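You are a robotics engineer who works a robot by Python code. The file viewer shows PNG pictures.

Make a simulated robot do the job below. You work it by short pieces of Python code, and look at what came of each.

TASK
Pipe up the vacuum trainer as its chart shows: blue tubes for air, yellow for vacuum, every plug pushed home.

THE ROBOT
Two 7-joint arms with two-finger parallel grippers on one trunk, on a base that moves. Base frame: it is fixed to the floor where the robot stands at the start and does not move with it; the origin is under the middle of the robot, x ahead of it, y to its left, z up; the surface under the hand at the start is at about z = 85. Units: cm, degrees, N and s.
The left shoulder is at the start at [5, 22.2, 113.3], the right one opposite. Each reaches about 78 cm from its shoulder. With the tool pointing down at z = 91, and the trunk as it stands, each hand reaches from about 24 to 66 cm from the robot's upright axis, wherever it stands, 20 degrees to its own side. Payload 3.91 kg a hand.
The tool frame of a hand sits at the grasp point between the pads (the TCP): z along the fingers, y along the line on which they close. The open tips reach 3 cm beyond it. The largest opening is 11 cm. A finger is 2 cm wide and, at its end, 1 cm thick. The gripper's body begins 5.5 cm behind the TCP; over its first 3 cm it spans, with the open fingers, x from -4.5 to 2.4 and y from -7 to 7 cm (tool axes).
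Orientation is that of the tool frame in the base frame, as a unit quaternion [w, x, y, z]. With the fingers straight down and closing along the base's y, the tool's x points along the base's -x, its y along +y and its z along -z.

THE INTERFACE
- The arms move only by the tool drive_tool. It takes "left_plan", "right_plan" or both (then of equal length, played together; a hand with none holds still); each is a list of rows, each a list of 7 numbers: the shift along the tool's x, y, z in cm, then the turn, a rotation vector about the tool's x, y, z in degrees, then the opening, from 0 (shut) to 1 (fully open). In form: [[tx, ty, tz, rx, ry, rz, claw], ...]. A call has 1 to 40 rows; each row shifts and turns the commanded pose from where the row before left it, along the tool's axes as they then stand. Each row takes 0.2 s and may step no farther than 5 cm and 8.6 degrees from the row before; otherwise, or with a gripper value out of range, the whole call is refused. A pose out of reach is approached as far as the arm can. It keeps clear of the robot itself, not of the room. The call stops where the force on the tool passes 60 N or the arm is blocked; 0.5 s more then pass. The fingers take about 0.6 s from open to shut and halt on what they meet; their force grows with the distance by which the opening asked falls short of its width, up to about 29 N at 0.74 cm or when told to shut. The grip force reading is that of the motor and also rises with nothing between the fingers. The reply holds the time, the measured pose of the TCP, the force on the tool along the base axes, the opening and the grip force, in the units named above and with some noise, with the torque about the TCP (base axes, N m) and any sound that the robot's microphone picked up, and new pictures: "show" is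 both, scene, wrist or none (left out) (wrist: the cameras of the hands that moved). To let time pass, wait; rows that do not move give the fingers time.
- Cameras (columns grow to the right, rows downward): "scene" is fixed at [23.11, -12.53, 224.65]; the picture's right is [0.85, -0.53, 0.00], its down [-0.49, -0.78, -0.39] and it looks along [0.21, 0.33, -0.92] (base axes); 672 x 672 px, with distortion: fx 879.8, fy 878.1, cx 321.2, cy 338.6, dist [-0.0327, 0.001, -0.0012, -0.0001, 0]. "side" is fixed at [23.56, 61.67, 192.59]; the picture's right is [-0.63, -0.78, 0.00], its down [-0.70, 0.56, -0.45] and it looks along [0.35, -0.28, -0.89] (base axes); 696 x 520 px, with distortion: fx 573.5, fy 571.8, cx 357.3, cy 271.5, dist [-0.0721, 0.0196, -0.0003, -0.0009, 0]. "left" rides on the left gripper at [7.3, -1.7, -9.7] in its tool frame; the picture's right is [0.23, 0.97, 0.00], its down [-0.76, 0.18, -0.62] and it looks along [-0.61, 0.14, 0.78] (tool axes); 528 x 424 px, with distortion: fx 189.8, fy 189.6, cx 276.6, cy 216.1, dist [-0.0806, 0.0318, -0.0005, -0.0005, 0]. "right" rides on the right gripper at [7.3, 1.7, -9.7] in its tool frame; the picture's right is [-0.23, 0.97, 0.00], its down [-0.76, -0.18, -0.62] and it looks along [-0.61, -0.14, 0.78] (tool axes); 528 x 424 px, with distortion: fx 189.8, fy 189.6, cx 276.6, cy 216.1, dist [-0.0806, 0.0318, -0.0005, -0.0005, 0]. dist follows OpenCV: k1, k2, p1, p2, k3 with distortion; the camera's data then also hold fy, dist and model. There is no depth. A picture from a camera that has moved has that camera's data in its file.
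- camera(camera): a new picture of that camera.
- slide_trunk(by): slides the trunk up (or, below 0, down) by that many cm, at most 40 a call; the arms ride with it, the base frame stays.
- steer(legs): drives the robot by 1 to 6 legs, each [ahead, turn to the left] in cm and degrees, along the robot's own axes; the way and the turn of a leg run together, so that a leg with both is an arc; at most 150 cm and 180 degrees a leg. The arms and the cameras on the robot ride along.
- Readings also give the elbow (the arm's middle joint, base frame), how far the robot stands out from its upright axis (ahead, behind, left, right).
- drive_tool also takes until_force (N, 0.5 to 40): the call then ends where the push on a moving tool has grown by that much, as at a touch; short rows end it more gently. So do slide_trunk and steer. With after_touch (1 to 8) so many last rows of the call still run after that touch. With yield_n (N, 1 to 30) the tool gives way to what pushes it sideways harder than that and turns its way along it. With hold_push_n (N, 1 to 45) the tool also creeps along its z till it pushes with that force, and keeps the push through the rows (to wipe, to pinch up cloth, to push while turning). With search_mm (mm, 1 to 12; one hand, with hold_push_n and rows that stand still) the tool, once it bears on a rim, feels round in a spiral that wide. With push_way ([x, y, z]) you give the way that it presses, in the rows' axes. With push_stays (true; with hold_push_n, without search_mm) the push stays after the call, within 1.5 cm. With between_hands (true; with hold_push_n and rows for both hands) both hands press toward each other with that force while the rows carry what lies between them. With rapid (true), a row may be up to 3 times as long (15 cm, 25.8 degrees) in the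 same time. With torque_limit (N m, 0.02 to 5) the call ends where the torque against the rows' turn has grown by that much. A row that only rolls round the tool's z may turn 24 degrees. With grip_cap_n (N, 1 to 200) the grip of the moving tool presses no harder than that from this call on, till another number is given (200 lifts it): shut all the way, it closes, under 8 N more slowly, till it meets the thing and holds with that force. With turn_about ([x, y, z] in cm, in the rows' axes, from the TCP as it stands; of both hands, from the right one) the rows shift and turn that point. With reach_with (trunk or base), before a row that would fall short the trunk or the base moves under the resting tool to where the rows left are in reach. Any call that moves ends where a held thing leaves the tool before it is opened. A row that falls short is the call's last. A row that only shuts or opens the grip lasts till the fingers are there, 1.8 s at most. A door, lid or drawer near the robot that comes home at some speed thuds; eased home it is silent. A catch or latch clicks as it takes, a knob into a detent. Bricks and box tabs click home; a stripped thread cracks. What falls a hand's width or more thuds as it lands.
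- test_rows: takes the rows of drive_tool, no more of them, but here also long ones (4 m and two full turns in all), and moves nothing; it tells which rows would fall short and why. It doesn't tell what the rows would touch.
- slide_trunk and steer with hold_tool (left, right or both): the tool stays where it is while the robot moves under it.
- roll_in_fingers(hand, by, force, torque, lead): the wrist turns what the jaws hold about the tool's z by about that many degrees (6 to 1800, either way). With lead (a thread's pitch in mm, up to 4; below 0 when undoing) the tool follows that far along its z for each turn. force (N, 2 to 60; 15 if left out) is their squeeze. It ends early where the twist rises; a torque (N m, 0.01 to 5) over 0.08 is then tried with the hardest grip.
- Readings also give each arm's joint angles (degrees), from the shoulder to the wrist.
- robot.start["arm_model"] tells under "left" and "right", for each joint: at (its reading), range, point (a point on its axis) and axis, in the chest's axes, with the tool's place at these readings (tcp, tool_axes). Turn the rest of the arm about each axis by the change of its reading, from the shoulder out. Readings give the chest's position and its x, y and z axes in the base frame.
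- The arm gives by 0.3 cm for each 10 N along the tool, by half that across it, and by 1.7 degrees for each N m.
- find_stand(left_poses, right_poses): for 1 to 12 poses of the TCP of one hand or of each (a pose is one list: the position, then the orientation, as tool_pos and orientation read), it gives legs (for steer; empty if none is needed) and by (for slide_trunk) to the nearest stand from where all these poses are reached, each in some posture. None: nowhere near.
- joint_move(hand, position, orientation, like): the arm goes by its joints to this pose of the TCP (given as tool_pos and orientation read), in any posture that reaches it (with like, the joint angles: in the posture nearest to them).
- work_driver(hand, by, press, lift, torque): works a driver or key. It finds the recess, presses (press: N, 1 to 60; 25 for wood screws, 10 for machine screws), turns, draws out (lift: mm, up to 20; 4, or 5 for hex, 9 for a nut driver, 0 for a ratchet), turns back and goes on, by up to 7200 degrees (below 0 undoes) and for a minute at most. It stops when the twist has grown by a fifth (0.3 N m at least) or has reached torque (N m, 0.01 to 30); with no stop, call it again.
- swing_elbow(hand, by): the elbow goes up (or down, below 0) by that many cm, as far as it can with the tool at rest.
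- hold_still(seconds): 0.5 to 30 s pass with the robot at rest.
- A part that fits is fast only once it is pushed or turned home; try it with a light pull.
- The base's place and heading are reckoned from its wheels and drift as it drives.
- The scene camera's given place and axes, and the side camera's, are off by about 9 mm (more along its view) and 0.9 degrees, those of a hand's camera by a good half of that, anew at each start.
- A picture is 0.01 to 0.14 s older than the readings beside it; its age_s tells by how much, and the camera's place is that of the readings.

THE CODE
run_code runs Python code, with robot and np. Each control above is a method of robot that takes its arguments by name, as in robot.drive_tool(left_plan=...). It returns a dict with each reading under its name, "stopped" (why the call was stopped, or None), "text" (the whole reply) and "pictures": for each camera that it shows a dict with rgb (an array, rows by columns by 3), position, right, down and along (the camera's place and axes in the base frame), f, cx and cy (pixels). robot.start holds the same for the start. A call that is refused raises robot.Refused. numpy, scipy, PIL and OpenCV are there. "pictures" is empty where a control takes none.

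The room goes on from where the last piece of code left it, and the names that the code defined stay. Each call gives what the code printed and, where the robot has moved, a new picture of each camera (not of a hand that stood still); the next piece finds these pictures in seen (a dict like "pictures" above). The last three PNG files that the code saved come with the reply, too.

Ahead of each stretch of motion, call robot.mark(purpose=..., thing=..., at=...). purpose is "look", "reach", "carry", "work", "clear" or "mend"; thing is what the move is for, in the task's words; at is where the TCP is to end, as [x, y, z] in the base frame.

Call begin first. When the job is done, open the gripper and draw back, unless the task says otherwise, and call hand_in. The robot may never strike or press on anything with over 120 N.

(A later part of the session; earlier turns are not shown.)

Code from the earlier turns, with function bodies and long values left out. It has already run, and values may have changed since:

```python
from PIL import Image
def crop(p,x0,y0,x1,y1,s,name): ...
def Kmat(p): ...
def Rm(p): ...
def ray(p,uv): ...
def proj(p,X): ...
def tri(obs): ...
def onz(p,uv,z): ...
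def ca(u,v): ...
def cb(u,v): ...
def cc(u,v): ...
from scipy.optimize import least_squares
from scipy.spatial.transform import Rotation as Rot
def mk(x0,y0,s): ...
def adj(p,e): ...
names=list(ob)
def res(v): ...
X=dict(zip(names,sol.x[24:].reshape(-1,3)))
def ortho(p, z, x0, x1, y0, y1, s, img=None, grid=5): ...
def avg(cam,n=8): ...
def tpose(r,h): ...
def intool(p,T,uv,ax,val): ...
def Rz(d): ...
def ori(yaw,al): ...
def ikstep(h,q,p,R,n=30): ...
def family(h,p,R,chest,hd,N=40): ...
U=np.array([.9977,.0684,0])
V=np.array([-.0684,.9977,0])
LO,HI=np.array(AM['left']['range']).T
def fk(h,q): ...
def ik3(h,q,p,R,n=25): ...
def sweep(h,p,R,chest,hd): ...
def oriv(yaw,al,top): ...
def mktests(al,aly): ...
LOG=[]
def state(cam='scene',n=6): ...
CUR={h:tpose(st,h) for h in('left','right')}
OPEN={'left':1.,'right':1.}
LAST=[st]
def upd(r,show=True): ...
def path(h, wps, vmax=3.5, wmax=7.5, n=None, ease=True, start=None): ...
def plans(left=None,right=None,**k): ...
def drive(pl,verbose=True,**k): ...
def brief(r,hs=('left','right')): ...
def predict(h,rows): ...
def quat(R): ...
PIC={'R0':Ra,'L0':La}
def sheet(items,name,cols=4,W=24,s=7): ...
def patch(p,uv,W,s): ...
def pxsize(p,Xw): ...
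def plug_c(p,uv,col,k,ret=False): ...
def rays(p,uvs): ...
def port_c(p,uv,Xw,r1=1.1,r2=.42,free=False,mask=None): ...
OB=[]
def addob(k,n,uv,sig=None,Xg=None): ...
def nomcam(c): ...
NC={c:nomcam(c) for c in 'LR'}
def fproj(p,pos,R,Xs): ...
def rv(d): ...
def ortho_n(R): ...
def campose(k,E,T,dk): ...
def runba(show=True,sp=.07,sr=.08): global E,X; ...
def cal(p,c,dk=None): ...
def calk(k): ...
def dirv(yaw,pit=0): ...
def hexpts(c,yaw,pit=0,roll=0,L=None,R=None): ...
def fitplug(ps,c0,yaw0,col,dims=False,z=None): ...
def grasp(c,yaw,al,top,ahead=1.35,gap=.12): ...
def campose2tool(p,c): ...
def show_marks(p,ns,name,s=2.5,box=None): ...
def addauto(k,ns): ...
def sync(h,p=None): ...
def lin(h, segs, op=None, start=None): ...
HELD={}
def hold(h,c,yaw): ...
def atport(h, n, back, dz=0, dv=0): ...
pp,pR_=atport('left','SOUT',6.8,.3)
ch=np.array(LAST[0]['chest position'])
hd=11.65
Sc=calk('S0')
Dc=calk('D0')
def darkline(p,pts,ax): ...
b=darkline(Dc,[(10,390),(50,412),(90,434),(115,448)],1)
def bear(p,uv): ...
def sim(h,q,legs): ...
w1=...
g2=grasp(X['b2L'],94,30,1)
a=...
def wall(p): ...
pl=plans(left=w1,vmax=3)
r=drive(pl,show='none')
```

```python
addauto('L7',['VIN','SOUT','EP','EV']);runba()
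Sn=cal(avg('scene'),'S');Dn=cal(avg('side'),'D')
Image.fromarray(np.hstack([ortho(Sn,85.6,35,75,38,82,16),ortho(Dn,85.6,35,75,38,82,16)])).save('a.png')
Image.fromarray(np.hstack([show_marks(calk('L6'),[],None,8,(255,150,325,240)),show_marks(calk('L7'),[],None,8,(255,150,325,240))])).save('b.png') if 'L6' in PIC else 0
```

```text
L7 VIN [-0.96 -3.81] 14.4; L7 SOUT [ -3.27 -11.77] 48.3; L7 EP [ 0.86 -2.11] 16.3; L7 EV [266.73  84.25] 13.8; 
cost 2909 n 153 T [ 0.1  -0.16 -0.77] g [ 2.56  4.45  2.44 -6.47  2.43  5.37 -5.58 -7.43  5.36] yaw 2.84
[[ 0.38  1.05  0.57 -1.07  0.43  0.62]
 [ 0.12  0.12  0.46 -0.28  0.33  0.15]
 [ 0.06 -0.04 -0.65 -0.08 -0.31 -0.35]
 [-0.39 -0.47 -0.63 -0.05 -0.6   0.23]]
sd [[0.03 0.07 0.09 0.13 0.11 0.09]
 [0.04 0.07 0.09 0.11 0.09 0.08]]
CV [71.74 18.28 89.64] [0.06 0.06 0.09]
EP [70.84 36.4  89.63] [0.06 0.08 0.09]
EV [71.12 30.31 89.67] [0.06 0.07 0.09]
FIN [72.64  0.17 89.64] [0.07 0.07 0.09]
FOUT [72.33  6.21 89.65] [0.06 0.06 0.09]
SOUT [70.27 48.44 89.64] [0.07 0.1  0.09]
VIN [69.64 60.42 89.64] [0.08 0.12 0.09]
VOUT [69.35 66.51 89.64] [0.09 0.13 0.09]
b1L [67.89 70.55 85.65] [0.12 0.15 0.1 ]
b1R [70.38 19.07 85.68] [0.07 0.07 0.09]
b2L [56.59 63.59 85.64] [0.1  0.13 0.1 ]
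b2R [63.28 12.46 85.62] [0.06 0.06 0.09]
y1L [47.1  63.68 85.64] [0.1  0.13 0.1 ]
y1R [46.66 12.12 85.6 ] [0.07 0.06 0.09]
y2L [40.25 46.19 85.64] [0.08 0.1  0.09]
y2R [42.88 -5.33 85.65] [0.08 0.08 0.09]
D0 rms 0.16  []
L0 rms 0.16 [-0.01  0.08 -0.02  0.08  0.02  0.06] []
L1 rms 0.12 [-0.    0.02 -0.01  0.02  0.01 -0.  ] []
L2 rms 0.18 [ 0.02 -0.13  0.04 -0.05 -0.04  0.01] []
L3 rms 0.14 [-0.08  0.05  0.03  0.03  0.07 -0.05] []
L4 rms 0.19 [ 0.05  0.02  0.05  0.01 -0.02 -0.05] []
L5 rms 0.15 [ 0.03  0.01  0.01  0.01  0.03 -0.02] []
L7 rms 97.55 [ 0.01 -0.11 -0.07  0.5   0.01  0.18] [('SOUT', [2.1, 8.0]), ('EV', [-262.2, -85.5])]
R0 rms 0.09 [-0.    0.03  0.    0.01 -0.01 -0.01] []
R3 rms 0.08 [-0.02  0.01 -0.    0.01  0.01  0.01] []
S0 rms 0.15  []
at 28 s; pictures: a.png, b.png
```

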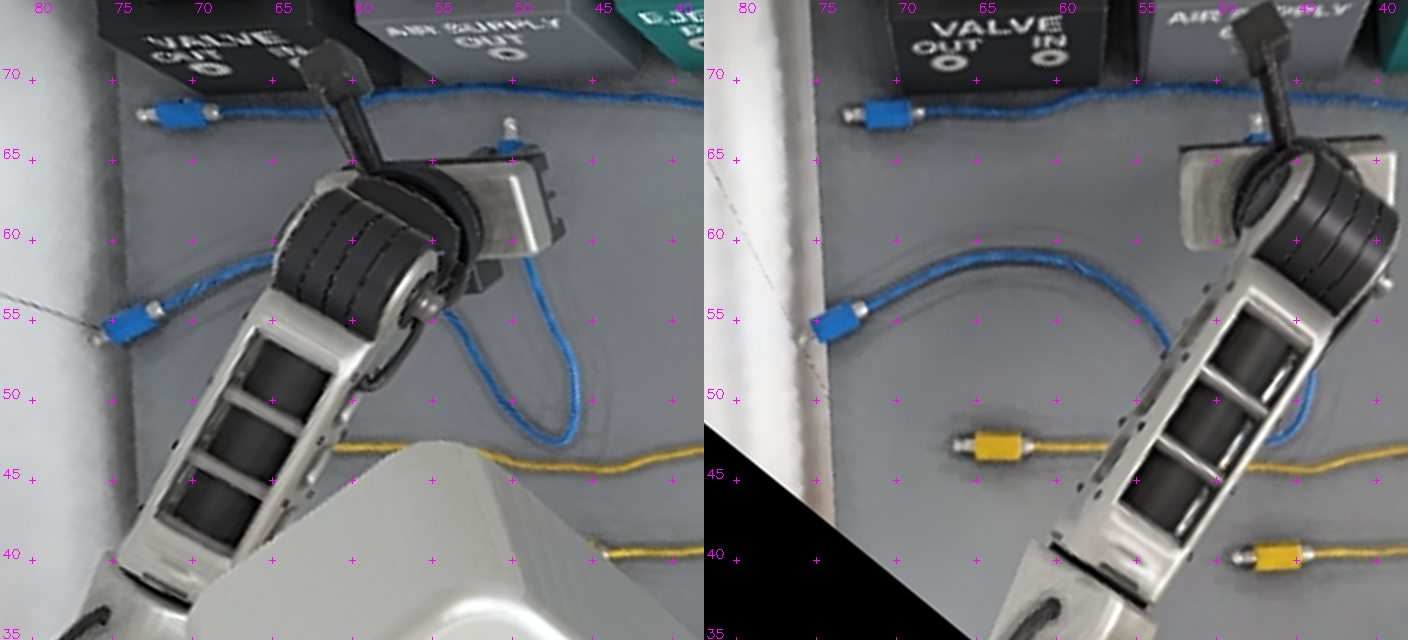

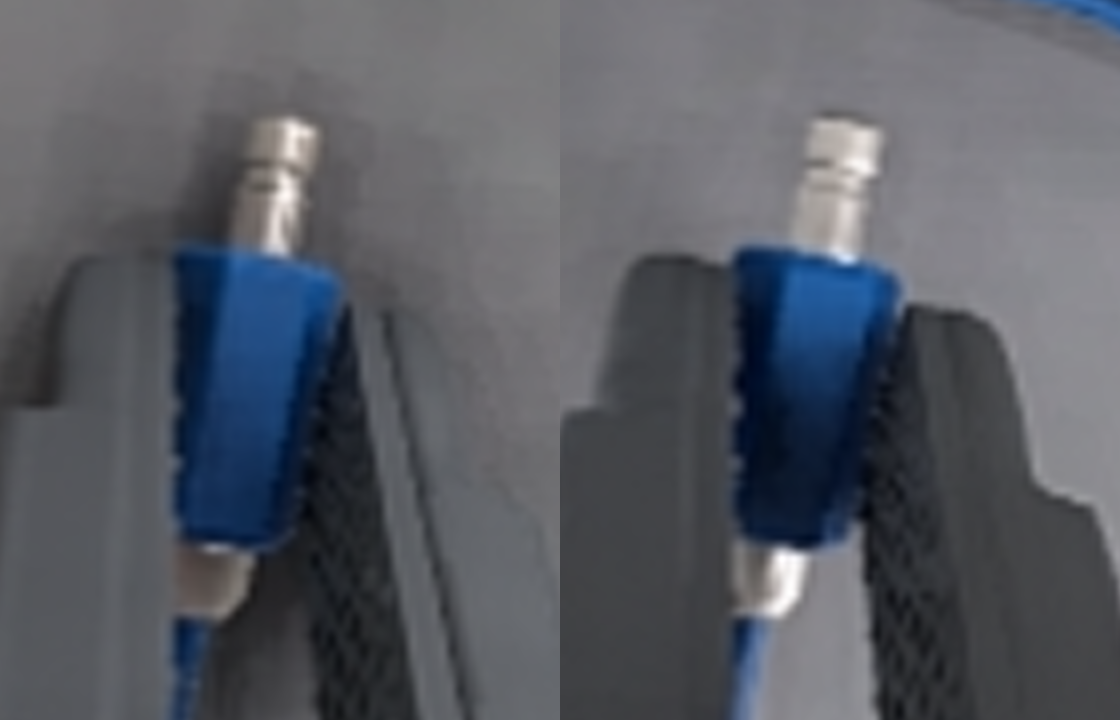

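```python
def port_c(p,uv,Xw,r1=1.15,r2=.45,free=False,mask=None):
    o=np.array(p['position']);onface=lambda d:o+d*(((Xw-o)@U)/(d@U))[:,None]
    k=pxsize(p,Xw);W=int(2*k+6);g=np.array([(u,v) for u in range(int(uv[0])-W,int(uv[0])+W+1) for v in range(int(uv[1])-W,int(uv[1])+W+1) if 0<=u<p['rgb'].shape[1]-1 and 0<=v<p['rgb'].shape[0]-1])
    F=lambda g:(lambda Q:np.c_[Q@V,Q[:,2]])(onface(rays(p,g)))
    c=F([uv])[0];Q=F(g);Ju=F(g+[1,0])-Q;Jv=F(g+[0,1])-Q;Q=Q-c;I=p['rgb'][g[:,1],g[:,0]].astype(float)
    x=np.r_[0,0,r1,r2]
    for it in range(3):
        sel=np.linalg.norm(Q-x[:2],axis=1)<r1+.3
        if mask is not None: sel&=mask(g)
        q,ju,jv,ii=Q[sel],Ju[sel],Jv[sel],I[sel]
        def f(y):
            d=q-y[:2];rr=np.linalg.norm(d,axis=1)+1e-6;n=d/rr[:,None];w=.42*np.hypot((n*ju).sum(1),(n*jv).sum(1))+1e-6
            a=1/(1+np.exp(np.clip((rr-(y[2] if free else r1))/w,-30,30)));b=1/(1+np.exp(np.clip((rr-(y[3] if free else r2))/w,-30,30)))
            A=np.c_[1-a,a-b,b];return (A@np.linalg.lstsq(A,ii,rcond=None)[0]-ii).ravel()
        so=least_squares(f,x,loss='soft_l1',f_scale=10,bounds=([-.6,-.6,.8,.2],[.6,.6,1.5,.7]));x=so.x
    Xf=(Xw@U)*U+(x[0]+c[0])*V+[0,0,x[1]+c[1]]
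    return (proj(p,Xf),x[2:],np.sqrt(np.mean(so.fun**2)))
for n,uv in dict(SOUT=(299.5,111.5),VIN=(136.8,71.2),EP=(428.8,148.5),EV=(483.5,163.5)).items(): print(n,*addob('L7',n,uv))
for k,n,uv in [('L4','FOUT',(190.3,80.5))]: print([o[2] for o in OB if o[:2]==(k,n)],*addob(k,n,uv))
runba()
p=avg('left',2);print(p['age_s'],p['position']-PIC['L7']['position'],port_c(p,(299.5,111.5),X['SOUT'],free=True))
```

```text
SOUT [-0.    0.91] 13.3
VIN [0.53 1.23] 14.4
EP [-0.59  0.35] 15.4
EV [-1.2  0.2] 15.4
[array([190.19,  81.62])] [0.08 0.86] 11.1
cost 32 n 153 T [ 0.19 -0.28 -0.69] g [ 2.48  4.54  2.49 -6.39  2.38  5.45 -5.51 -7.38  5.43] yaw 2.94
[[ 0.48  0.92  0.83 -1.14  0.39  0.64]
 [ 0.13  0.09  0.7  -0.31  0.36  0.13]
 [ 0.1  -0.07 -0.66 -0.09 -0.38 -0.34]
 [-0.46 -0.5  -0.63 -0.09 -0.41  0.24]]
sd [[0.03 0.06 0.09 0.13 0.1  0.09]
 [0.04 0.06 0.09 0.1  0.07 0.08]]
CV [71.75 18.22 89.63] [0.05 0.05 0.08]
EP [70.83 36.26 89.63] [0.06 0.06 0.08]
EV [71.14 30.25 89.63] [0.06 0.06 0.08]
FIN [72.68  0.17 89.63] [0.06 0.06 0.08]
FOUT [72.36  6.18 89.63] [0.06 0.06 0.08]
SOUT [70.21 48.29 89.63] [0.07 0.07 0.08]
VIN [69.59 60.32 89.63] [0.08 0.08 0.08]
VOUT [69.28 66.33 89.63] [0.09 0.09 0.08]
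b1L [67.81 70.37 85.68] [0.11 0.11 0.1 ]
b1R [70.38 19.02 85.7 ] [0.07 0.06 0.09]
b2L [56.55 63.41 85.67] [0.1 0.1 0.1]
b2R [63.31 12.42 85.64] [0.05 0.05 0.09]
y1L [47.08 63.49 85.67] [0.1 0.1 0.1]
y1R [46.71 12.06 85.65] [0.06 0.06 0.09]
y2L [40.27 46.04 85.68] [0.08 0.08 0.09]
y2R [42.96 -5.37 85.71] [0.08 0.07 0.09]
D0 rms 0.12  []
L0 rms 0.07 [-0.01  0.02 -0.01  0.02  0.01  0.02] []
L1 rms 0.13 [-0.    0.02  0.01  0.02  0.   -0.01] []
L2 rms 0.17 [ 0.01 -0.08  0.06 -0.04 -0.04  0.02] []
L3 rms 0.12 [-0.05  0.02 -0.    0.02  0.04 -0.03] []
L4 rms 0.21 [ 0.07  0.01  0.03  0.01 -0.04 -0.02] []
L5 rms 0.13 [ 0.02 -0.01  0.01 -0.01  0.01 -0.  ] []
L7 rms 0.03 [-0.04 -0.01 -0.05  0.    0.02  0.01] []
R0 rms 0.07 [ 0.01  0.05 -0.02  0.01  0.01  0.01] []
R3 rms 0.01 [ 0. -0. -0. -0. -0. -0.] []
S0 rms 0.11  []
0.019 [0. 0. 0.] (array([299.48, 112.37]), array([1.12, 0.43]), np.float64(12.403095020642736))
at 28 s; pictures: none, as the robot has not moved
```

```python
NOSE=2.68
def plugnow(h,n):
    p,R=CUR[h];ct,d=HELD[h];c=p+R@ct;dd=R@d;e=c+dd*NOSE-X[n]
    print('  %s nose: depth %.2f left %.2f up %.2f | yaw %.1f pitch %.1f'%(n,e@U,e@V,e[2],np.degrees(np.arcsin(dd@V)),np.degrees(np.arcsin(dd[2]))));return np.array([e@U,e@V,e[2]])
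sync('left');plugnow('left','SOUT')
tp,tR=atport('left','SOUT',NOSE+.5)
robot.mark(purpose='carry',thing='blue tube plug to AIR SUPPLY OUT',at=tp.tolist())
r=drive(plans(left=[(tp,tR,0)],vmax=1.),show='none');PIC['L8']=avg('left');sync('left',PIC['L8']);plugnow('left','SOUT')
def axisview(h,k,n,name='a.png'):
    p=cal(PIC[k],k[0]);T=CUR[h];ct,d=HELD[h];c=T[0]+T[1]@ct;dd=T[1]@d;uv=proj(p,c+dd*2.5).round().astype(int)
    return show_marks(p,[X[n],c+dd*NOSE,c+dd*1.35,c-dd*1.35],name,10,(uv[0]-45,uv[1]-40,uv[0]+45,uv[1]+50))
axisview('left','L8','SOUT');
```

```text
SOUT nose: depth -4.10 left -0.04 up 0.29 | yaw 0.3 pitch 0.1
t 29.7 stopped: None chest [14.66, 15.6, 120.4] ["left joints allow a turn about the tool's z of"] [[220.0, -170.0]]
  left [65.77, 48.01, 91.99] F [0.0, 0.0, 0.4] M [0.02, 0.01, -0.02] open 1.54 29.0 q [49.9, 40.0, -54.4, 91.5, -135.8, 71.2, 33.4] elb [30.17, 60.02, 105.99] wall 15.1
  SOUT nose: depth -0.56 left 0.10 up -0.15 | yaw 0.1 pitch 0.1
at 30 s; pictures: scene, left, side, a.png
```

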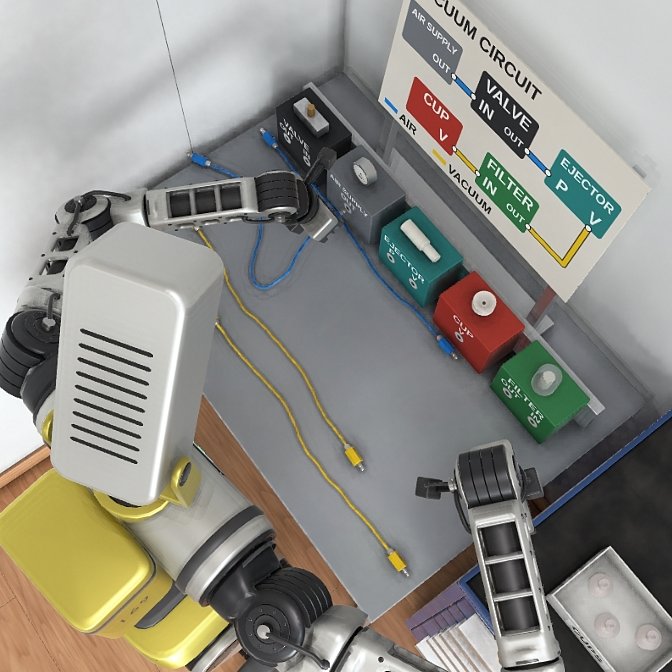

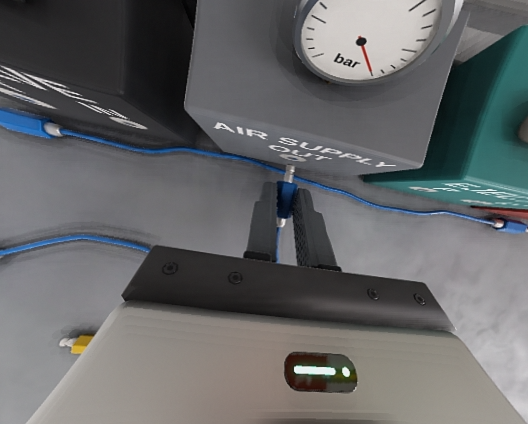

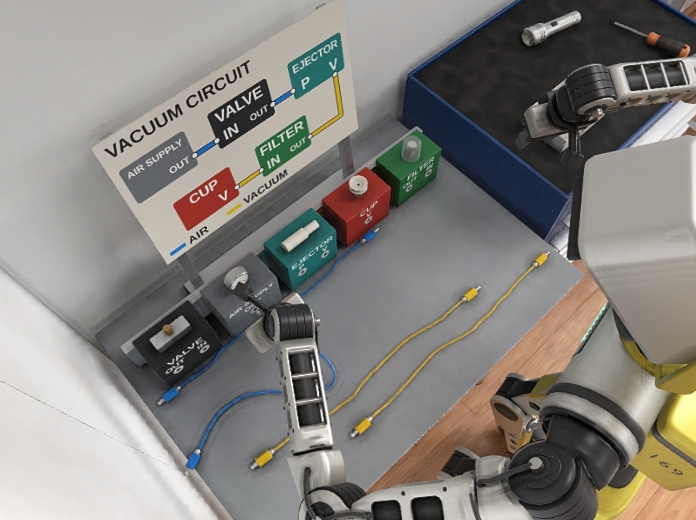

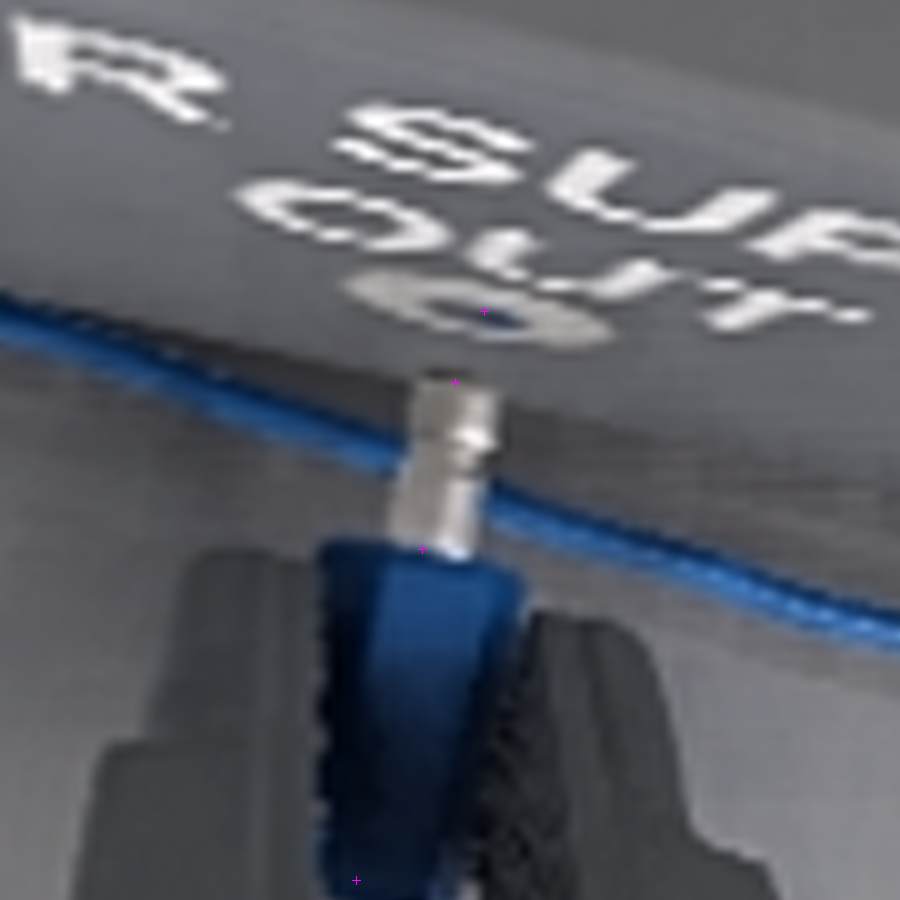

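```python
def rowsw(h,steps,op=None):
    R=CUR[h][1];o=OPEN[h] if op is None else op
    return [[float(x) for x in np.r_[R.T@np.array(s[:3],float),0,0,0,s[3] if len(s)>3 else o]] for s in steps]
Z=np.array([0,0,1.])
robot.mark(purpose='work',thing='blue tube plug in AIR SUPPLY OUT',at=atport('left','SOUT',1.35)[0].tolist())
r=drive({'left_plan':rowsw('left',[U*.1-V*.05+Z*.14]+[U*.15]*14)},until_force=6,show='none');sync('left');plugnow('left','SOUT');print(r['text'][-300:])
```

```text
t 32.8 stopped: stopped in row 13 (left hand): the force on the tool changed by as much as was asked; the commanded pose now lies on the row's line, as far along as the tool got chest [14.67, 15.6, 120.41] ["left joints allow a turn about the tool's z of", 'stopped in row 13 (left hand)'] [[220.0, -170.0], "the force on the tool changed by as much as was asked; the commanded pose now lies on the row's line, as far along as the tool got"]
  left [66.99, 48.04, 92.3] F [1.2, 0.8, 0.1] M [0.0, 0.0, 0.02] open 1.54 29.5 q [51.7, 37.8, -54.6, 87.5, -135.1, 71.1, 31.3] elb [31.1, 59.08, 106.32] wall 16.1
  SOUT nose: depth 0.75 left 0.01 up 0.01 | yaw 0.0 pitch -0.3
9.3, 46.6, 57.0]
chest position: [14.67, 15.6, 120.41]
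chest axes: [[0.9796, 0.2009, -0.0001], [-0.2009, 0.9796, 0.0], [0.0001, 0.0, 1.0]]
stopped in row 13 (left hand): the force on the tool changed by as much as was asked; the commanded pose now lies on the row's line, as far along as the tool got
at 33 s; pictures: scene, left, side
```

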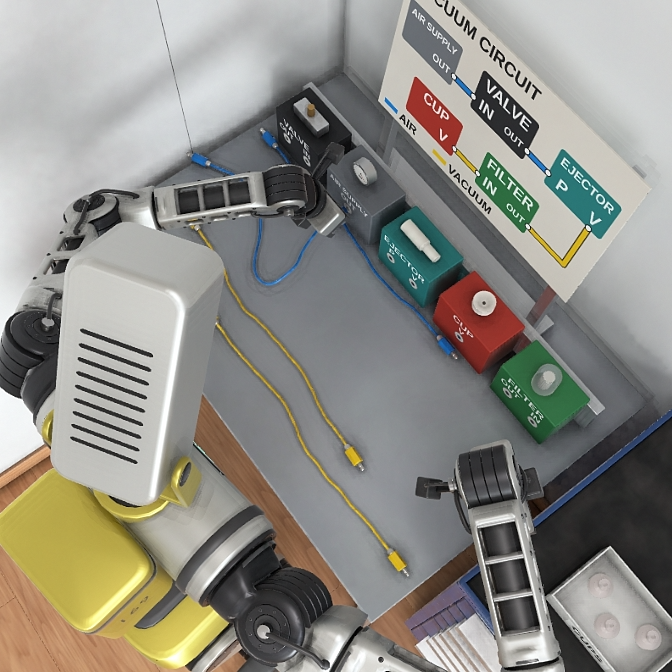

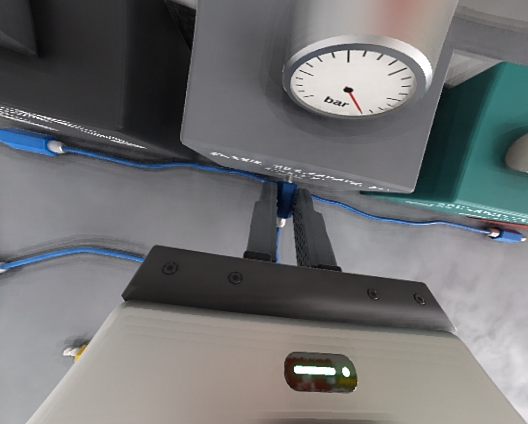

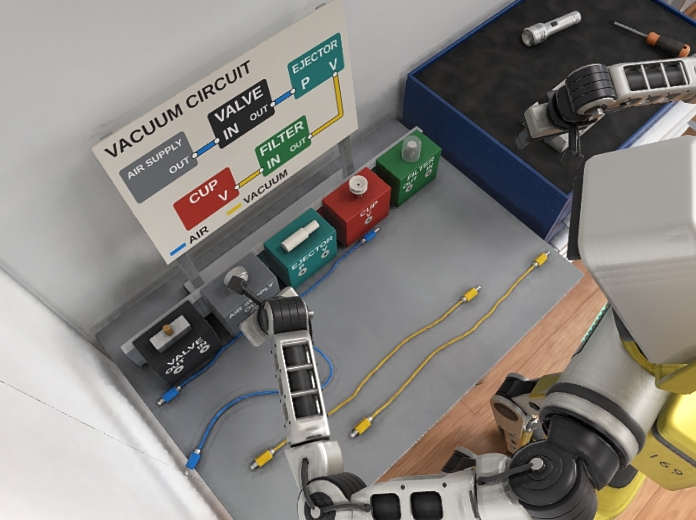

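```python
r=drive({'left_plan':rowsw('left',[U*.1]*14)},until_force=25,show='none');PIC['L9']=avg('left');sync('left',PIC['L9']);plugnow('left','SOUT');print(r['text'][-300:])
axisview('left','L9','SOUT');
```

```text
t 35.9 stopped: None chest [14.49, 15.6, 120.38] ["left joints allow a turn about the tool's z of", 'heard'] [[220.0, -170.0], 'snap']
  left [67.79, 48.11, 92.25] F [-22.9, 0.5, 0.8] M [0.03, 0.36, 0.01] open 1.54 29.0 q [52.9, 36.2, -55.0, 84.7, -134.8, 71.5, 30.1] elb [32.04, 58.44, 105.94] wall 16.7
  SOUT nose: depth 1.45 left -0.12 up -0.06 | yaw 0.0 pitch -0.9
out the tool's z of: [220.0, -170.0]
trunk travel left (down, up): [-44.6, 3.7]
robot x, y, heading: [14.84, 15.91, 11.9]
stands out: [61.8, 29.3, 46.0, 57.0]
chest position: [14.49, 15.6, 120.38]
chest axes: [[0.9795, 0.2012, 0.0025], [-0.2012, 0.9795, -0.0004], [-0.0026, -0.0001, 1.0]]
heard: snap
at 36 s; pictures: scene, left, side, a.png
```

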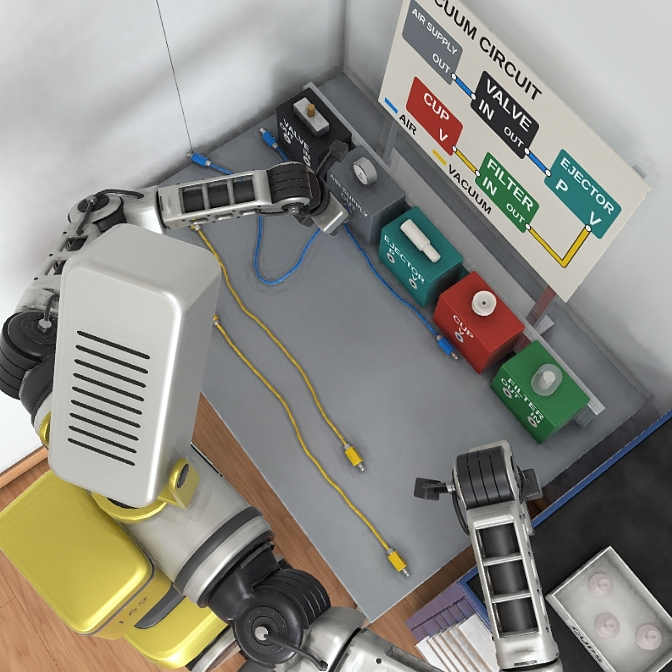

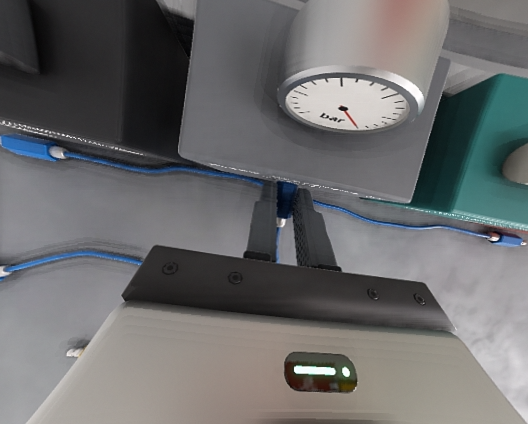

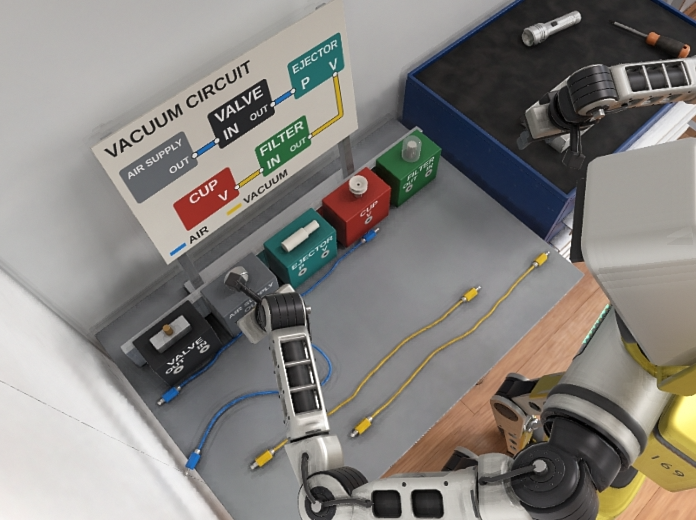

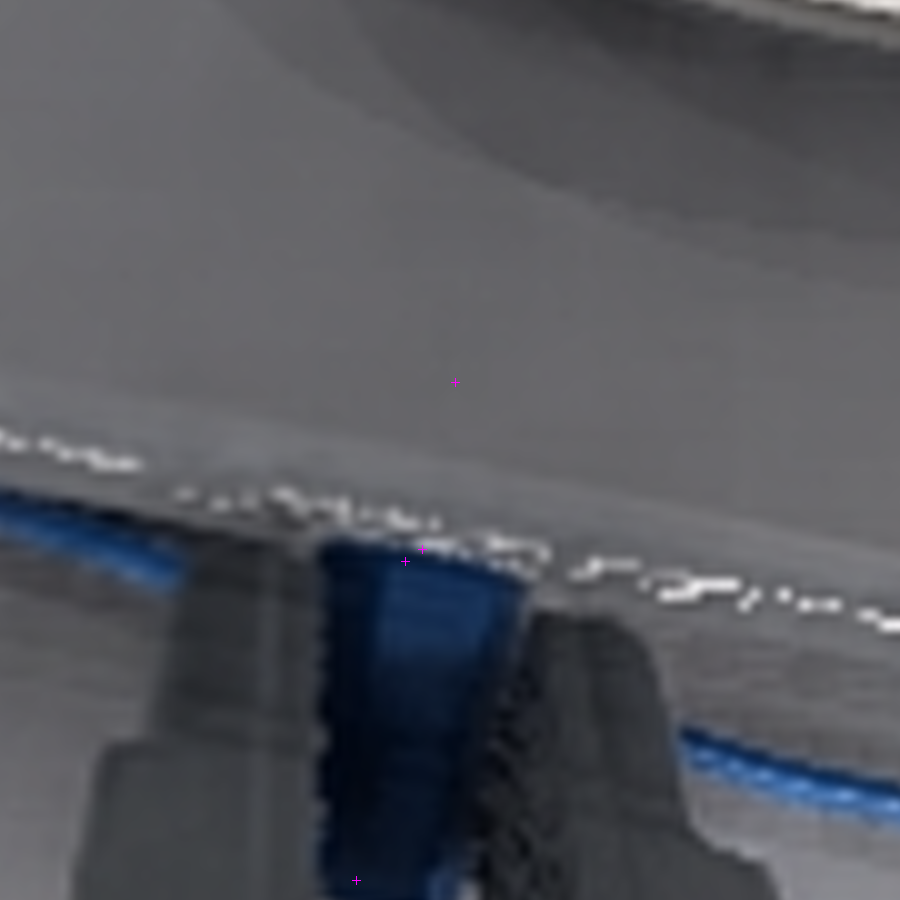

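```python
r=drive({'left_plan':rowsw('left',[-U*.3,-U*.3,-U*.12,-U*.08,U*0,U*0,U*0])},show='none');sync('left');plugnow('left','SOUT')
Sn=cal(avg('scene'),'S');Dn=cal(avg('side'),'D')
Image.fromarray(np.hstack([ortho(Sn,85.67,45,70,55,82,26),ortho(Dn,85.67,45,70,55,82,26)])).save('a.png')
```

```text
t 37.3 stopped: None chest [14.59, 15.71, 120.37] ['left_mean force', 'right_mean force', "left joints allow a turn about the tool's z of"] [[-2.43, 1.77, -2.88], [-0.16, -0.19, 0.33], [220.0, -170.0]]
  left [67.76, 48.11, 92.21] F [-2.3, 1.3, -3.5] M [0.02, 0.26, 0.04] open 1.54 28.7 q [52.3, 36.9, -54.9, 86.0, -135.4, 71.0, 30.9] elb [31.48, 58.55, 105.97] wall 16.6
  SOUT nose: depth 1.41 left 0.15 up -0.15 | yaw 0.1 pitch -0.3
at 37 s; pictures: scene, side, a.png
```

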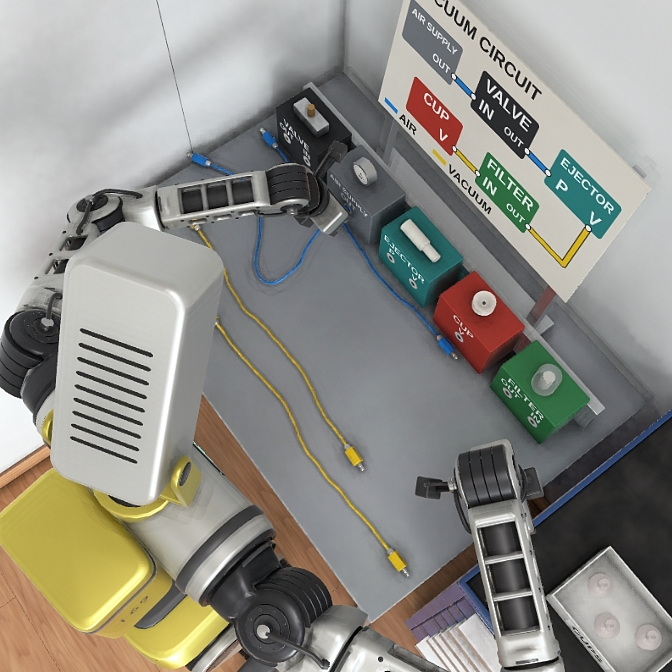

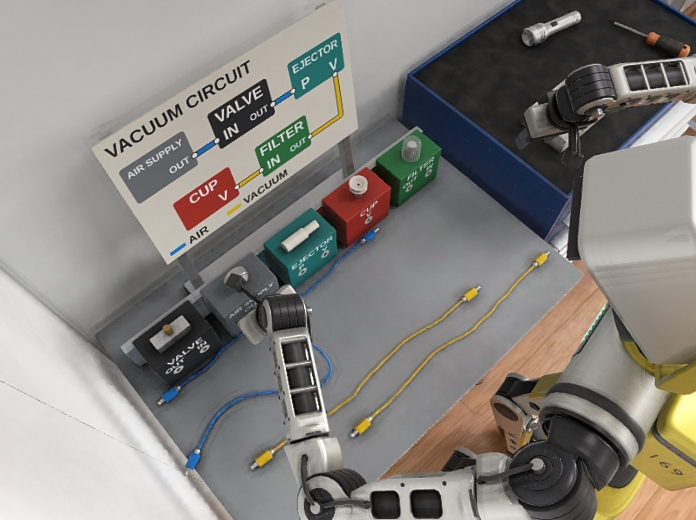

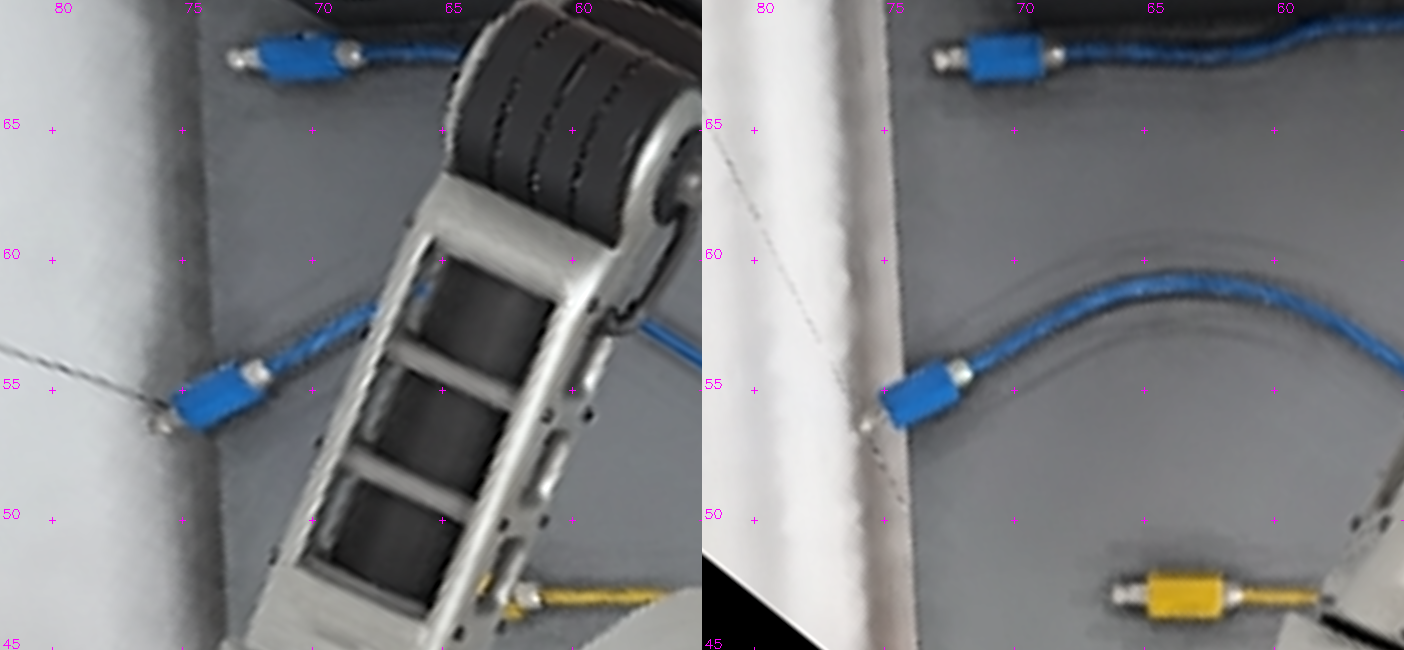

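```python
r=drive({'left_plan':rowsw('left',[-U*.12+Z*.03,-U*.1+Z*.02,-U*.08,U*0,U*0,U*0])},show='none');sync('left');plugnow('left','SOUT')
c=tri([(Sn,plug_c(Sn,proj(Sn,[54.8,73.6,85.67]),'b',5.5)),(Dn,plug_c(Dn,proj(Dn,[54.8,73.6,85.67]),'b',5.5))]);print(c,fitplug([Sn,Dn],c[0],117,'b'))
```

```text
t 38.6 stopped: None chest [14.74, 15.7, 120.33] ['left_mean force', 'right_mean force', "left joints allow a turn about the tool's z of"] [[5.46, 0.53, -4.33], [-0.39, 0.11, -0.02], [220.0, -170.0]]
  left [67.6, 48.07, 92.19] F [5.4, -0.2, -4.6] M [0.03, 0.04, 0.06] open 1.54 29.0 q [51.9, 37.4, -54.7, 86.7, -135.6, 70.3, 31.0] elb [31.36, 58.69, 106.18] wall 16.5
  SOUT nose: depth 1.42 left -0.08 up -0.08 | yaw 0.0 pitch 0.3
(array([54.7 , 73.53, 85.88]), [0.05, 0.05]) (array([ 54.71,  73.52, 118.43,  -0.08]), np.float64(0.42031954893077395))
at 39 s; pictures: scene, side
```

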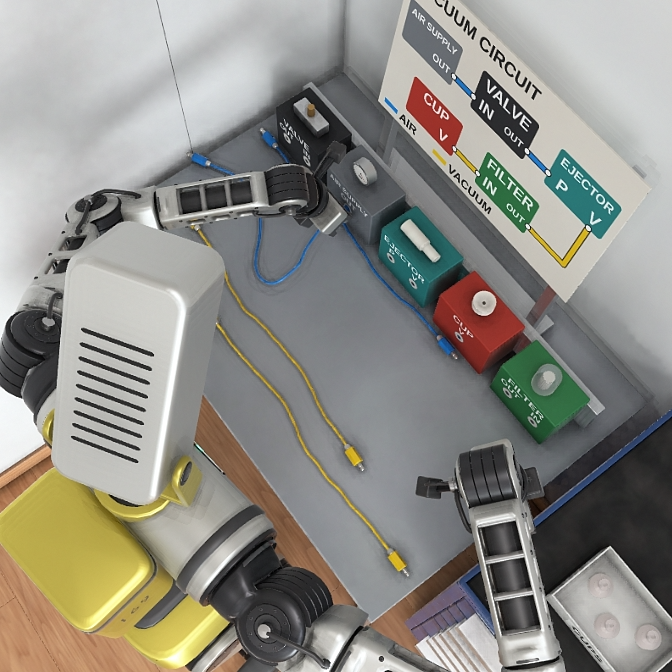

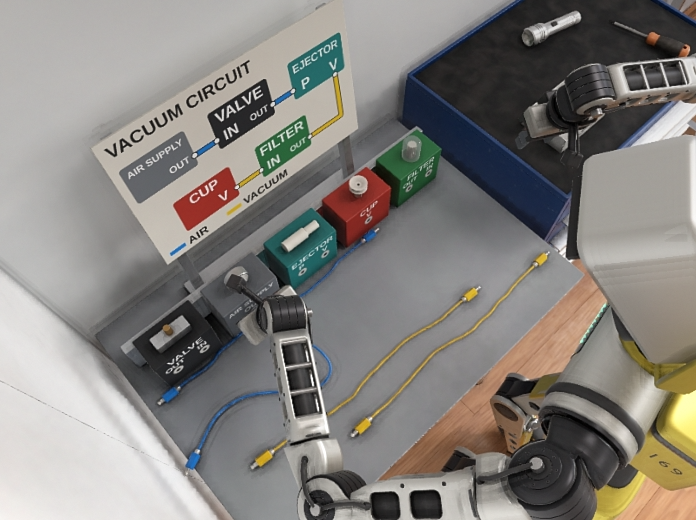

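```python
X['b2L_']=np.array([54.71,73.52,85.75])
gp,gR=grasp(X['b2L_'],116,35,1,ahead=1.55)
for a in sweep('left',gp,gR,ch,hd): print('   ',round(a[0]),a[1].round(),a[2].round(),'wall %.1f'%wall(a[2]))
p0,R0_=CUR['left']
w2=[(p0-U*2+Z*4,R0_,.3),([62,55,99],oriv(40,32,1),.3),([58,66,96],oriv(98,34,1),.26),(gp+Z*4-dirv(116)*1.5,gR,.24)]
sim('left',LAST[0]['left_joint angles'],[('to',w2),('down',[(gp,gR,.24)])])
pl=plans(left=w2);print(len(pl['left_plan']),robot.test_rows(left_plan=pl['left_plan']+path('left',[(gp,gR,.24)],start=w2[-1][:2]))['text'])
```

```text
-8 [  47.   31.  -30.   55. -172.  102.  103.] [ 32.  57. 104.] wall 18.4
    6 [  51.   36.  -45.   55. -158.  100.  110.] [ 32.  59. 106.] wall 16.5
    18 [  57.   40.  -60.   55. -146.   97.  115.] [ 32.  60. 108.] wall 15.2
    21 [  64.   42.  -75.   55. -135.   94.  119.] [ 32.  61. 111.] wall 14.4
    25 [  71.   43.  -90.   55. -125.   90.  123.] [ 33.  61. 113.] wall 14.1
    30 [  78.   42. -105.   55. -115.   85.  126.] [ 34.  61. 115.] wall 14.2
    27 [  85.   40. -120.   55. -105.   80.  127.] [ 35.  61. 117.] wall 14.8
    12 [  91.   36. -135.   55.  -93.   74.  128.] [ 36.  60. 119.] wall 15.9
    to [  54.   37.  -43.   61. -158.  107.  109.] [ 32.  59. 107.] min wall,z,margin [ 13.6 106.3   4.4]
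    down [  51.   36.  -44.   56. -159.  101.  109.] [ 32.  59. 106.] min wall,z,margin [ 16.2 105.8   5. ]
20 every row is in reach
at 39 s; pictures: scene, side
```

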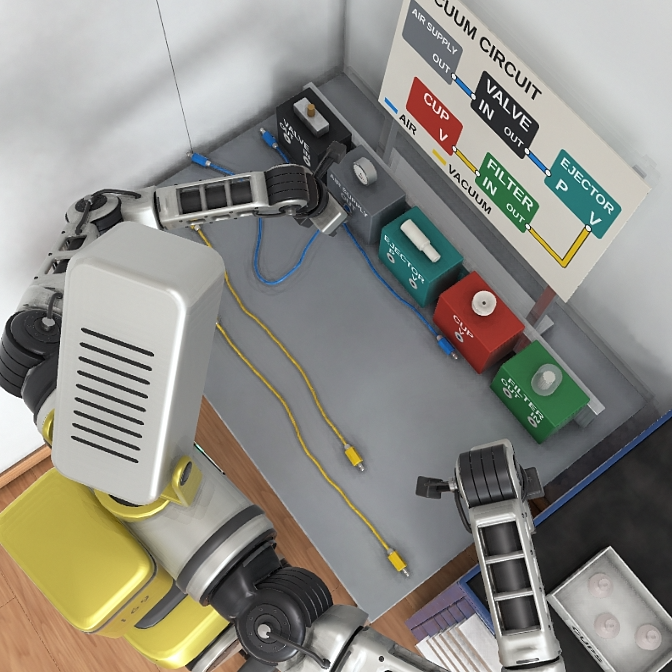

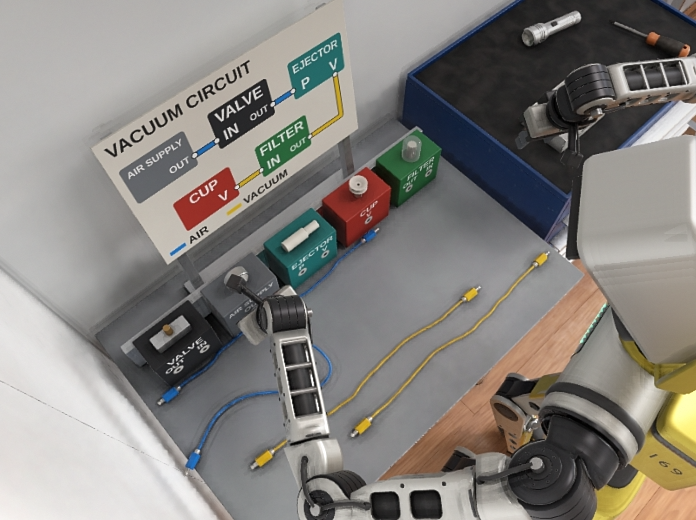

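```python
robot.mark(purpose='reach',thing='blue tube, second plug',at=gp.tolist())
OPEN['left']=.3;pl=plans(left=w2);pl['left_plan']=[[0,0,0,0,0,0,.3]]+pl['left_plan']
r=drive(pl,show='none');PIC['L10']=avg('left');print(w2[-1][0],sync('left',PIC['L10'])[0])
p=cal(PIC['L10'],'L');show_marks(p,['b2L_','b1L','y1L','VOUT','VIN'],'a.png',3,(100,0,528,290));
Sn=cal(avg('scene'),'S');Dn=cal(avg('side'),'D')
Image.fromarray(ortho(p,85.67,48,62,66,80,60,grid=1)).save('b.png')
```

```text
t 44.5 stopped: None chest [14.67, 15.66, 120.25] ["left joints allow a turn about the tool's z of"] [[300.0, -60.0]]
  left [55.84, 70.79, 92.38] F [0.7, -0.3, 0.0] M [-0.02, -0.05, 0.01] open 2.63 0.1 q [66.3, 43.2, -71.1, 61.2, -136.5, 101.8, 118.6] elb [31.97, 61.22, 111.53] wall 14.0
[56.05 70.78 92.05] [55.84 70.96 92.3 ]
at 44 s; pictures: scene, left, side, a.png, b.png
```

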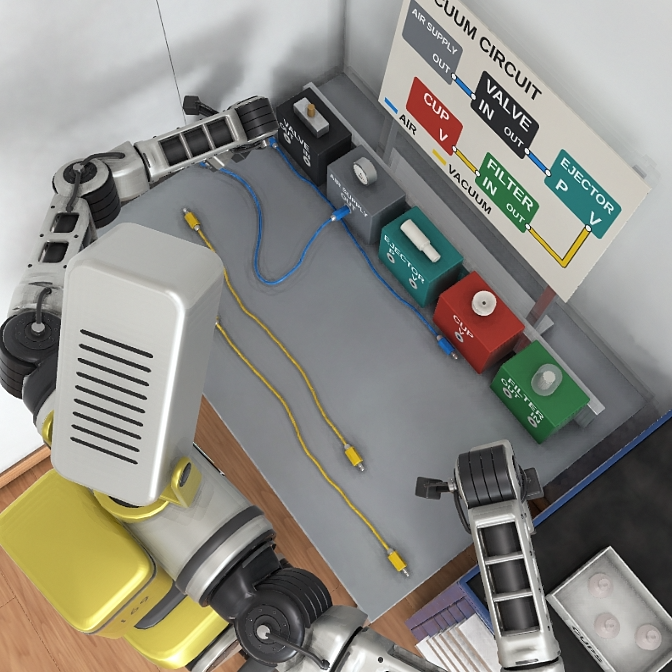

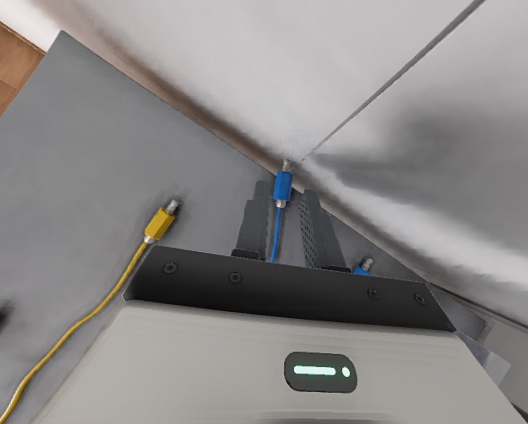

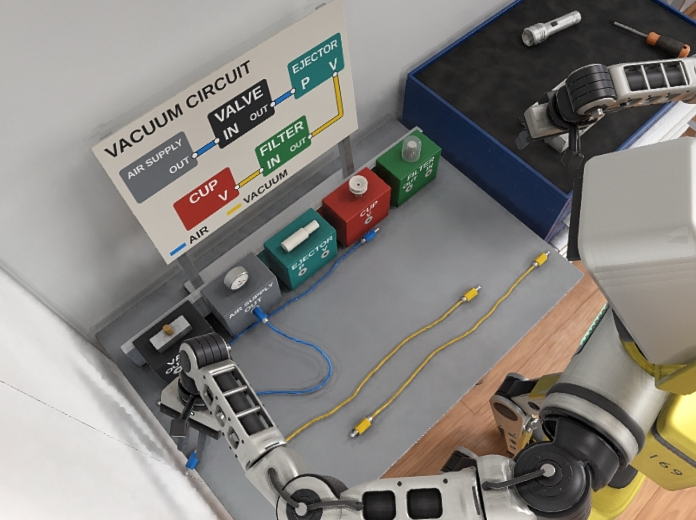

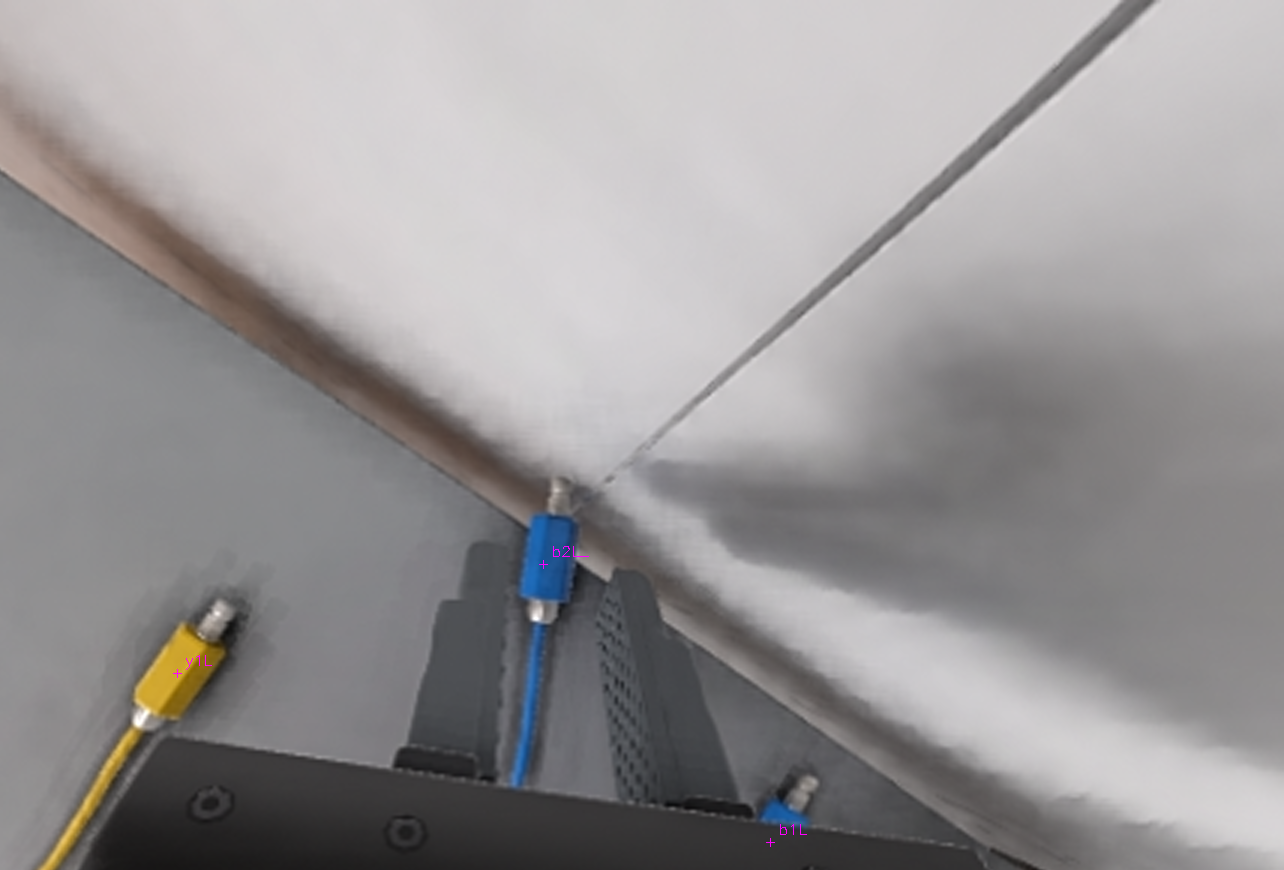

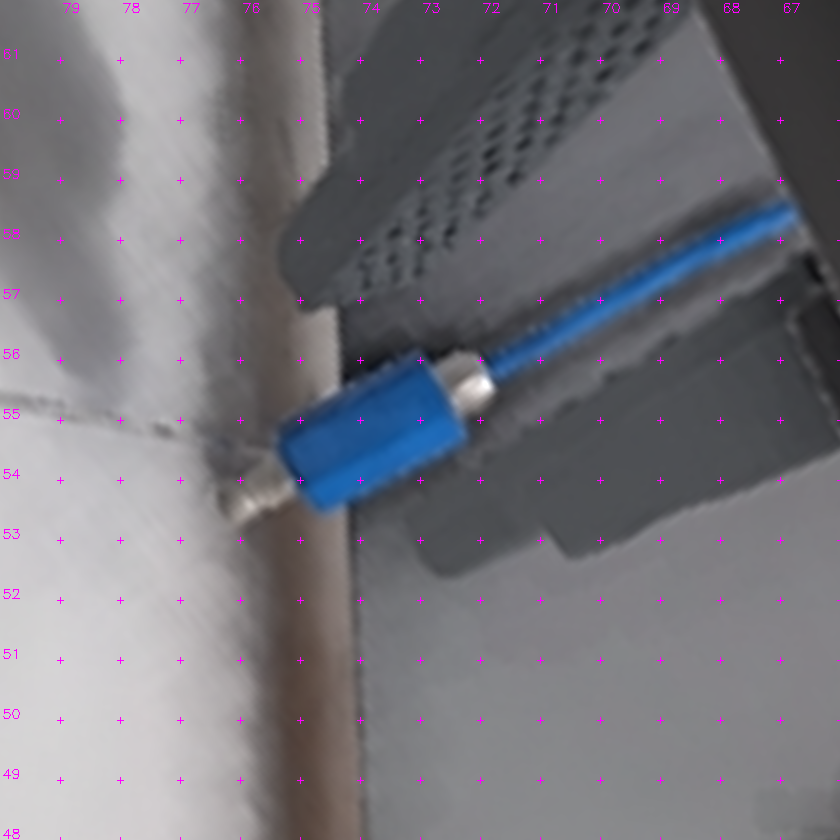

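```python
A=np.array([d for h,d in LOG]);print(A.mean(0),A.std(0))
def sync(h,p=None):
    p=p or robot.camera(camera=h)['pictures'][h];T=campose2tool(p,h[0].upper());T2=tpose(LAST[0],h);LOG.append((h,T[1].T@(T2[0]-T[0])))
    CUR[h]=((T[0]+T2[0])/2,Rot.from_matrix(np.array([T[1],T2[1]])).mean().as_matrix());return CUR[h]
def calh(h,p):
    c=h[0].upper();T=CUR[h];q=dict(p,position=T[0]+T[1]@NC[c]['position']);q['right'],q['down'],q['along']=(T[1]@Rm(NC[c])).T;return cal(q,c)
sync('left',PIC['L10']);p=calh('left',PIC['L10']);f,e=fitplug([p],np.array([54.7,73.75,85.67]),118,'b',True);print(f,e,fitplug([p],X['y1L'],90,'y',True))
gp,gR=grasp([f[0],f[1],0],117.5,35,1,ahead=1.6,gap=.14);print(gp)
rows=path('left',[(gp+Z*1.5-dirv(117.5)*.3,gR,.24),(gp+Z*.4,gR,.24)],vmax=.7,ease=False)+lin('left',[(gp,3)],op=.24,start=(gp+Z*.4,gR))
r=drive({'left_plan':rows},until_force=3,show='none');PIC['L11']=avg('left');print(sync('left',PIC['L11'])[0])
p=calh('left',PIC['L11']);show_marks(p,[np.r_[f[:2],85.67]],'a.png',6,(220,130,360,270));
```

```text
[ 0.06  0.01 -0.  ] [0.08 0.09 0.07]
[ 54.76  73.71 118.92   2.66   0.76   0.12] 0.39962328894453264 (array([47.15, 63.53, 87.64,  2.67,  0.82,  0.04]), np.float64(0.1907790874497402))
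[55.5  72.29 88.07]
t 47.1 stopped: None chest [14.68, 15.66, 120.25] ["left joints allow a turn about the tool's z of"] [[300.0, -60.0]]
  left [55.59, 72.25, 88.1] F [0.1, 0.2, -0.1] M [-0.01, -0.01, 0.03] open 2.63 0.0 q [63.1, 40.7, -71.6, 53.5, -137.4, 94.9, 118.9] elb [32.54, 60.38, 109.98] wall 14.8
[55.65 72.19 88.05]
at 47 s; pictures: scene, left, side, a.png
```

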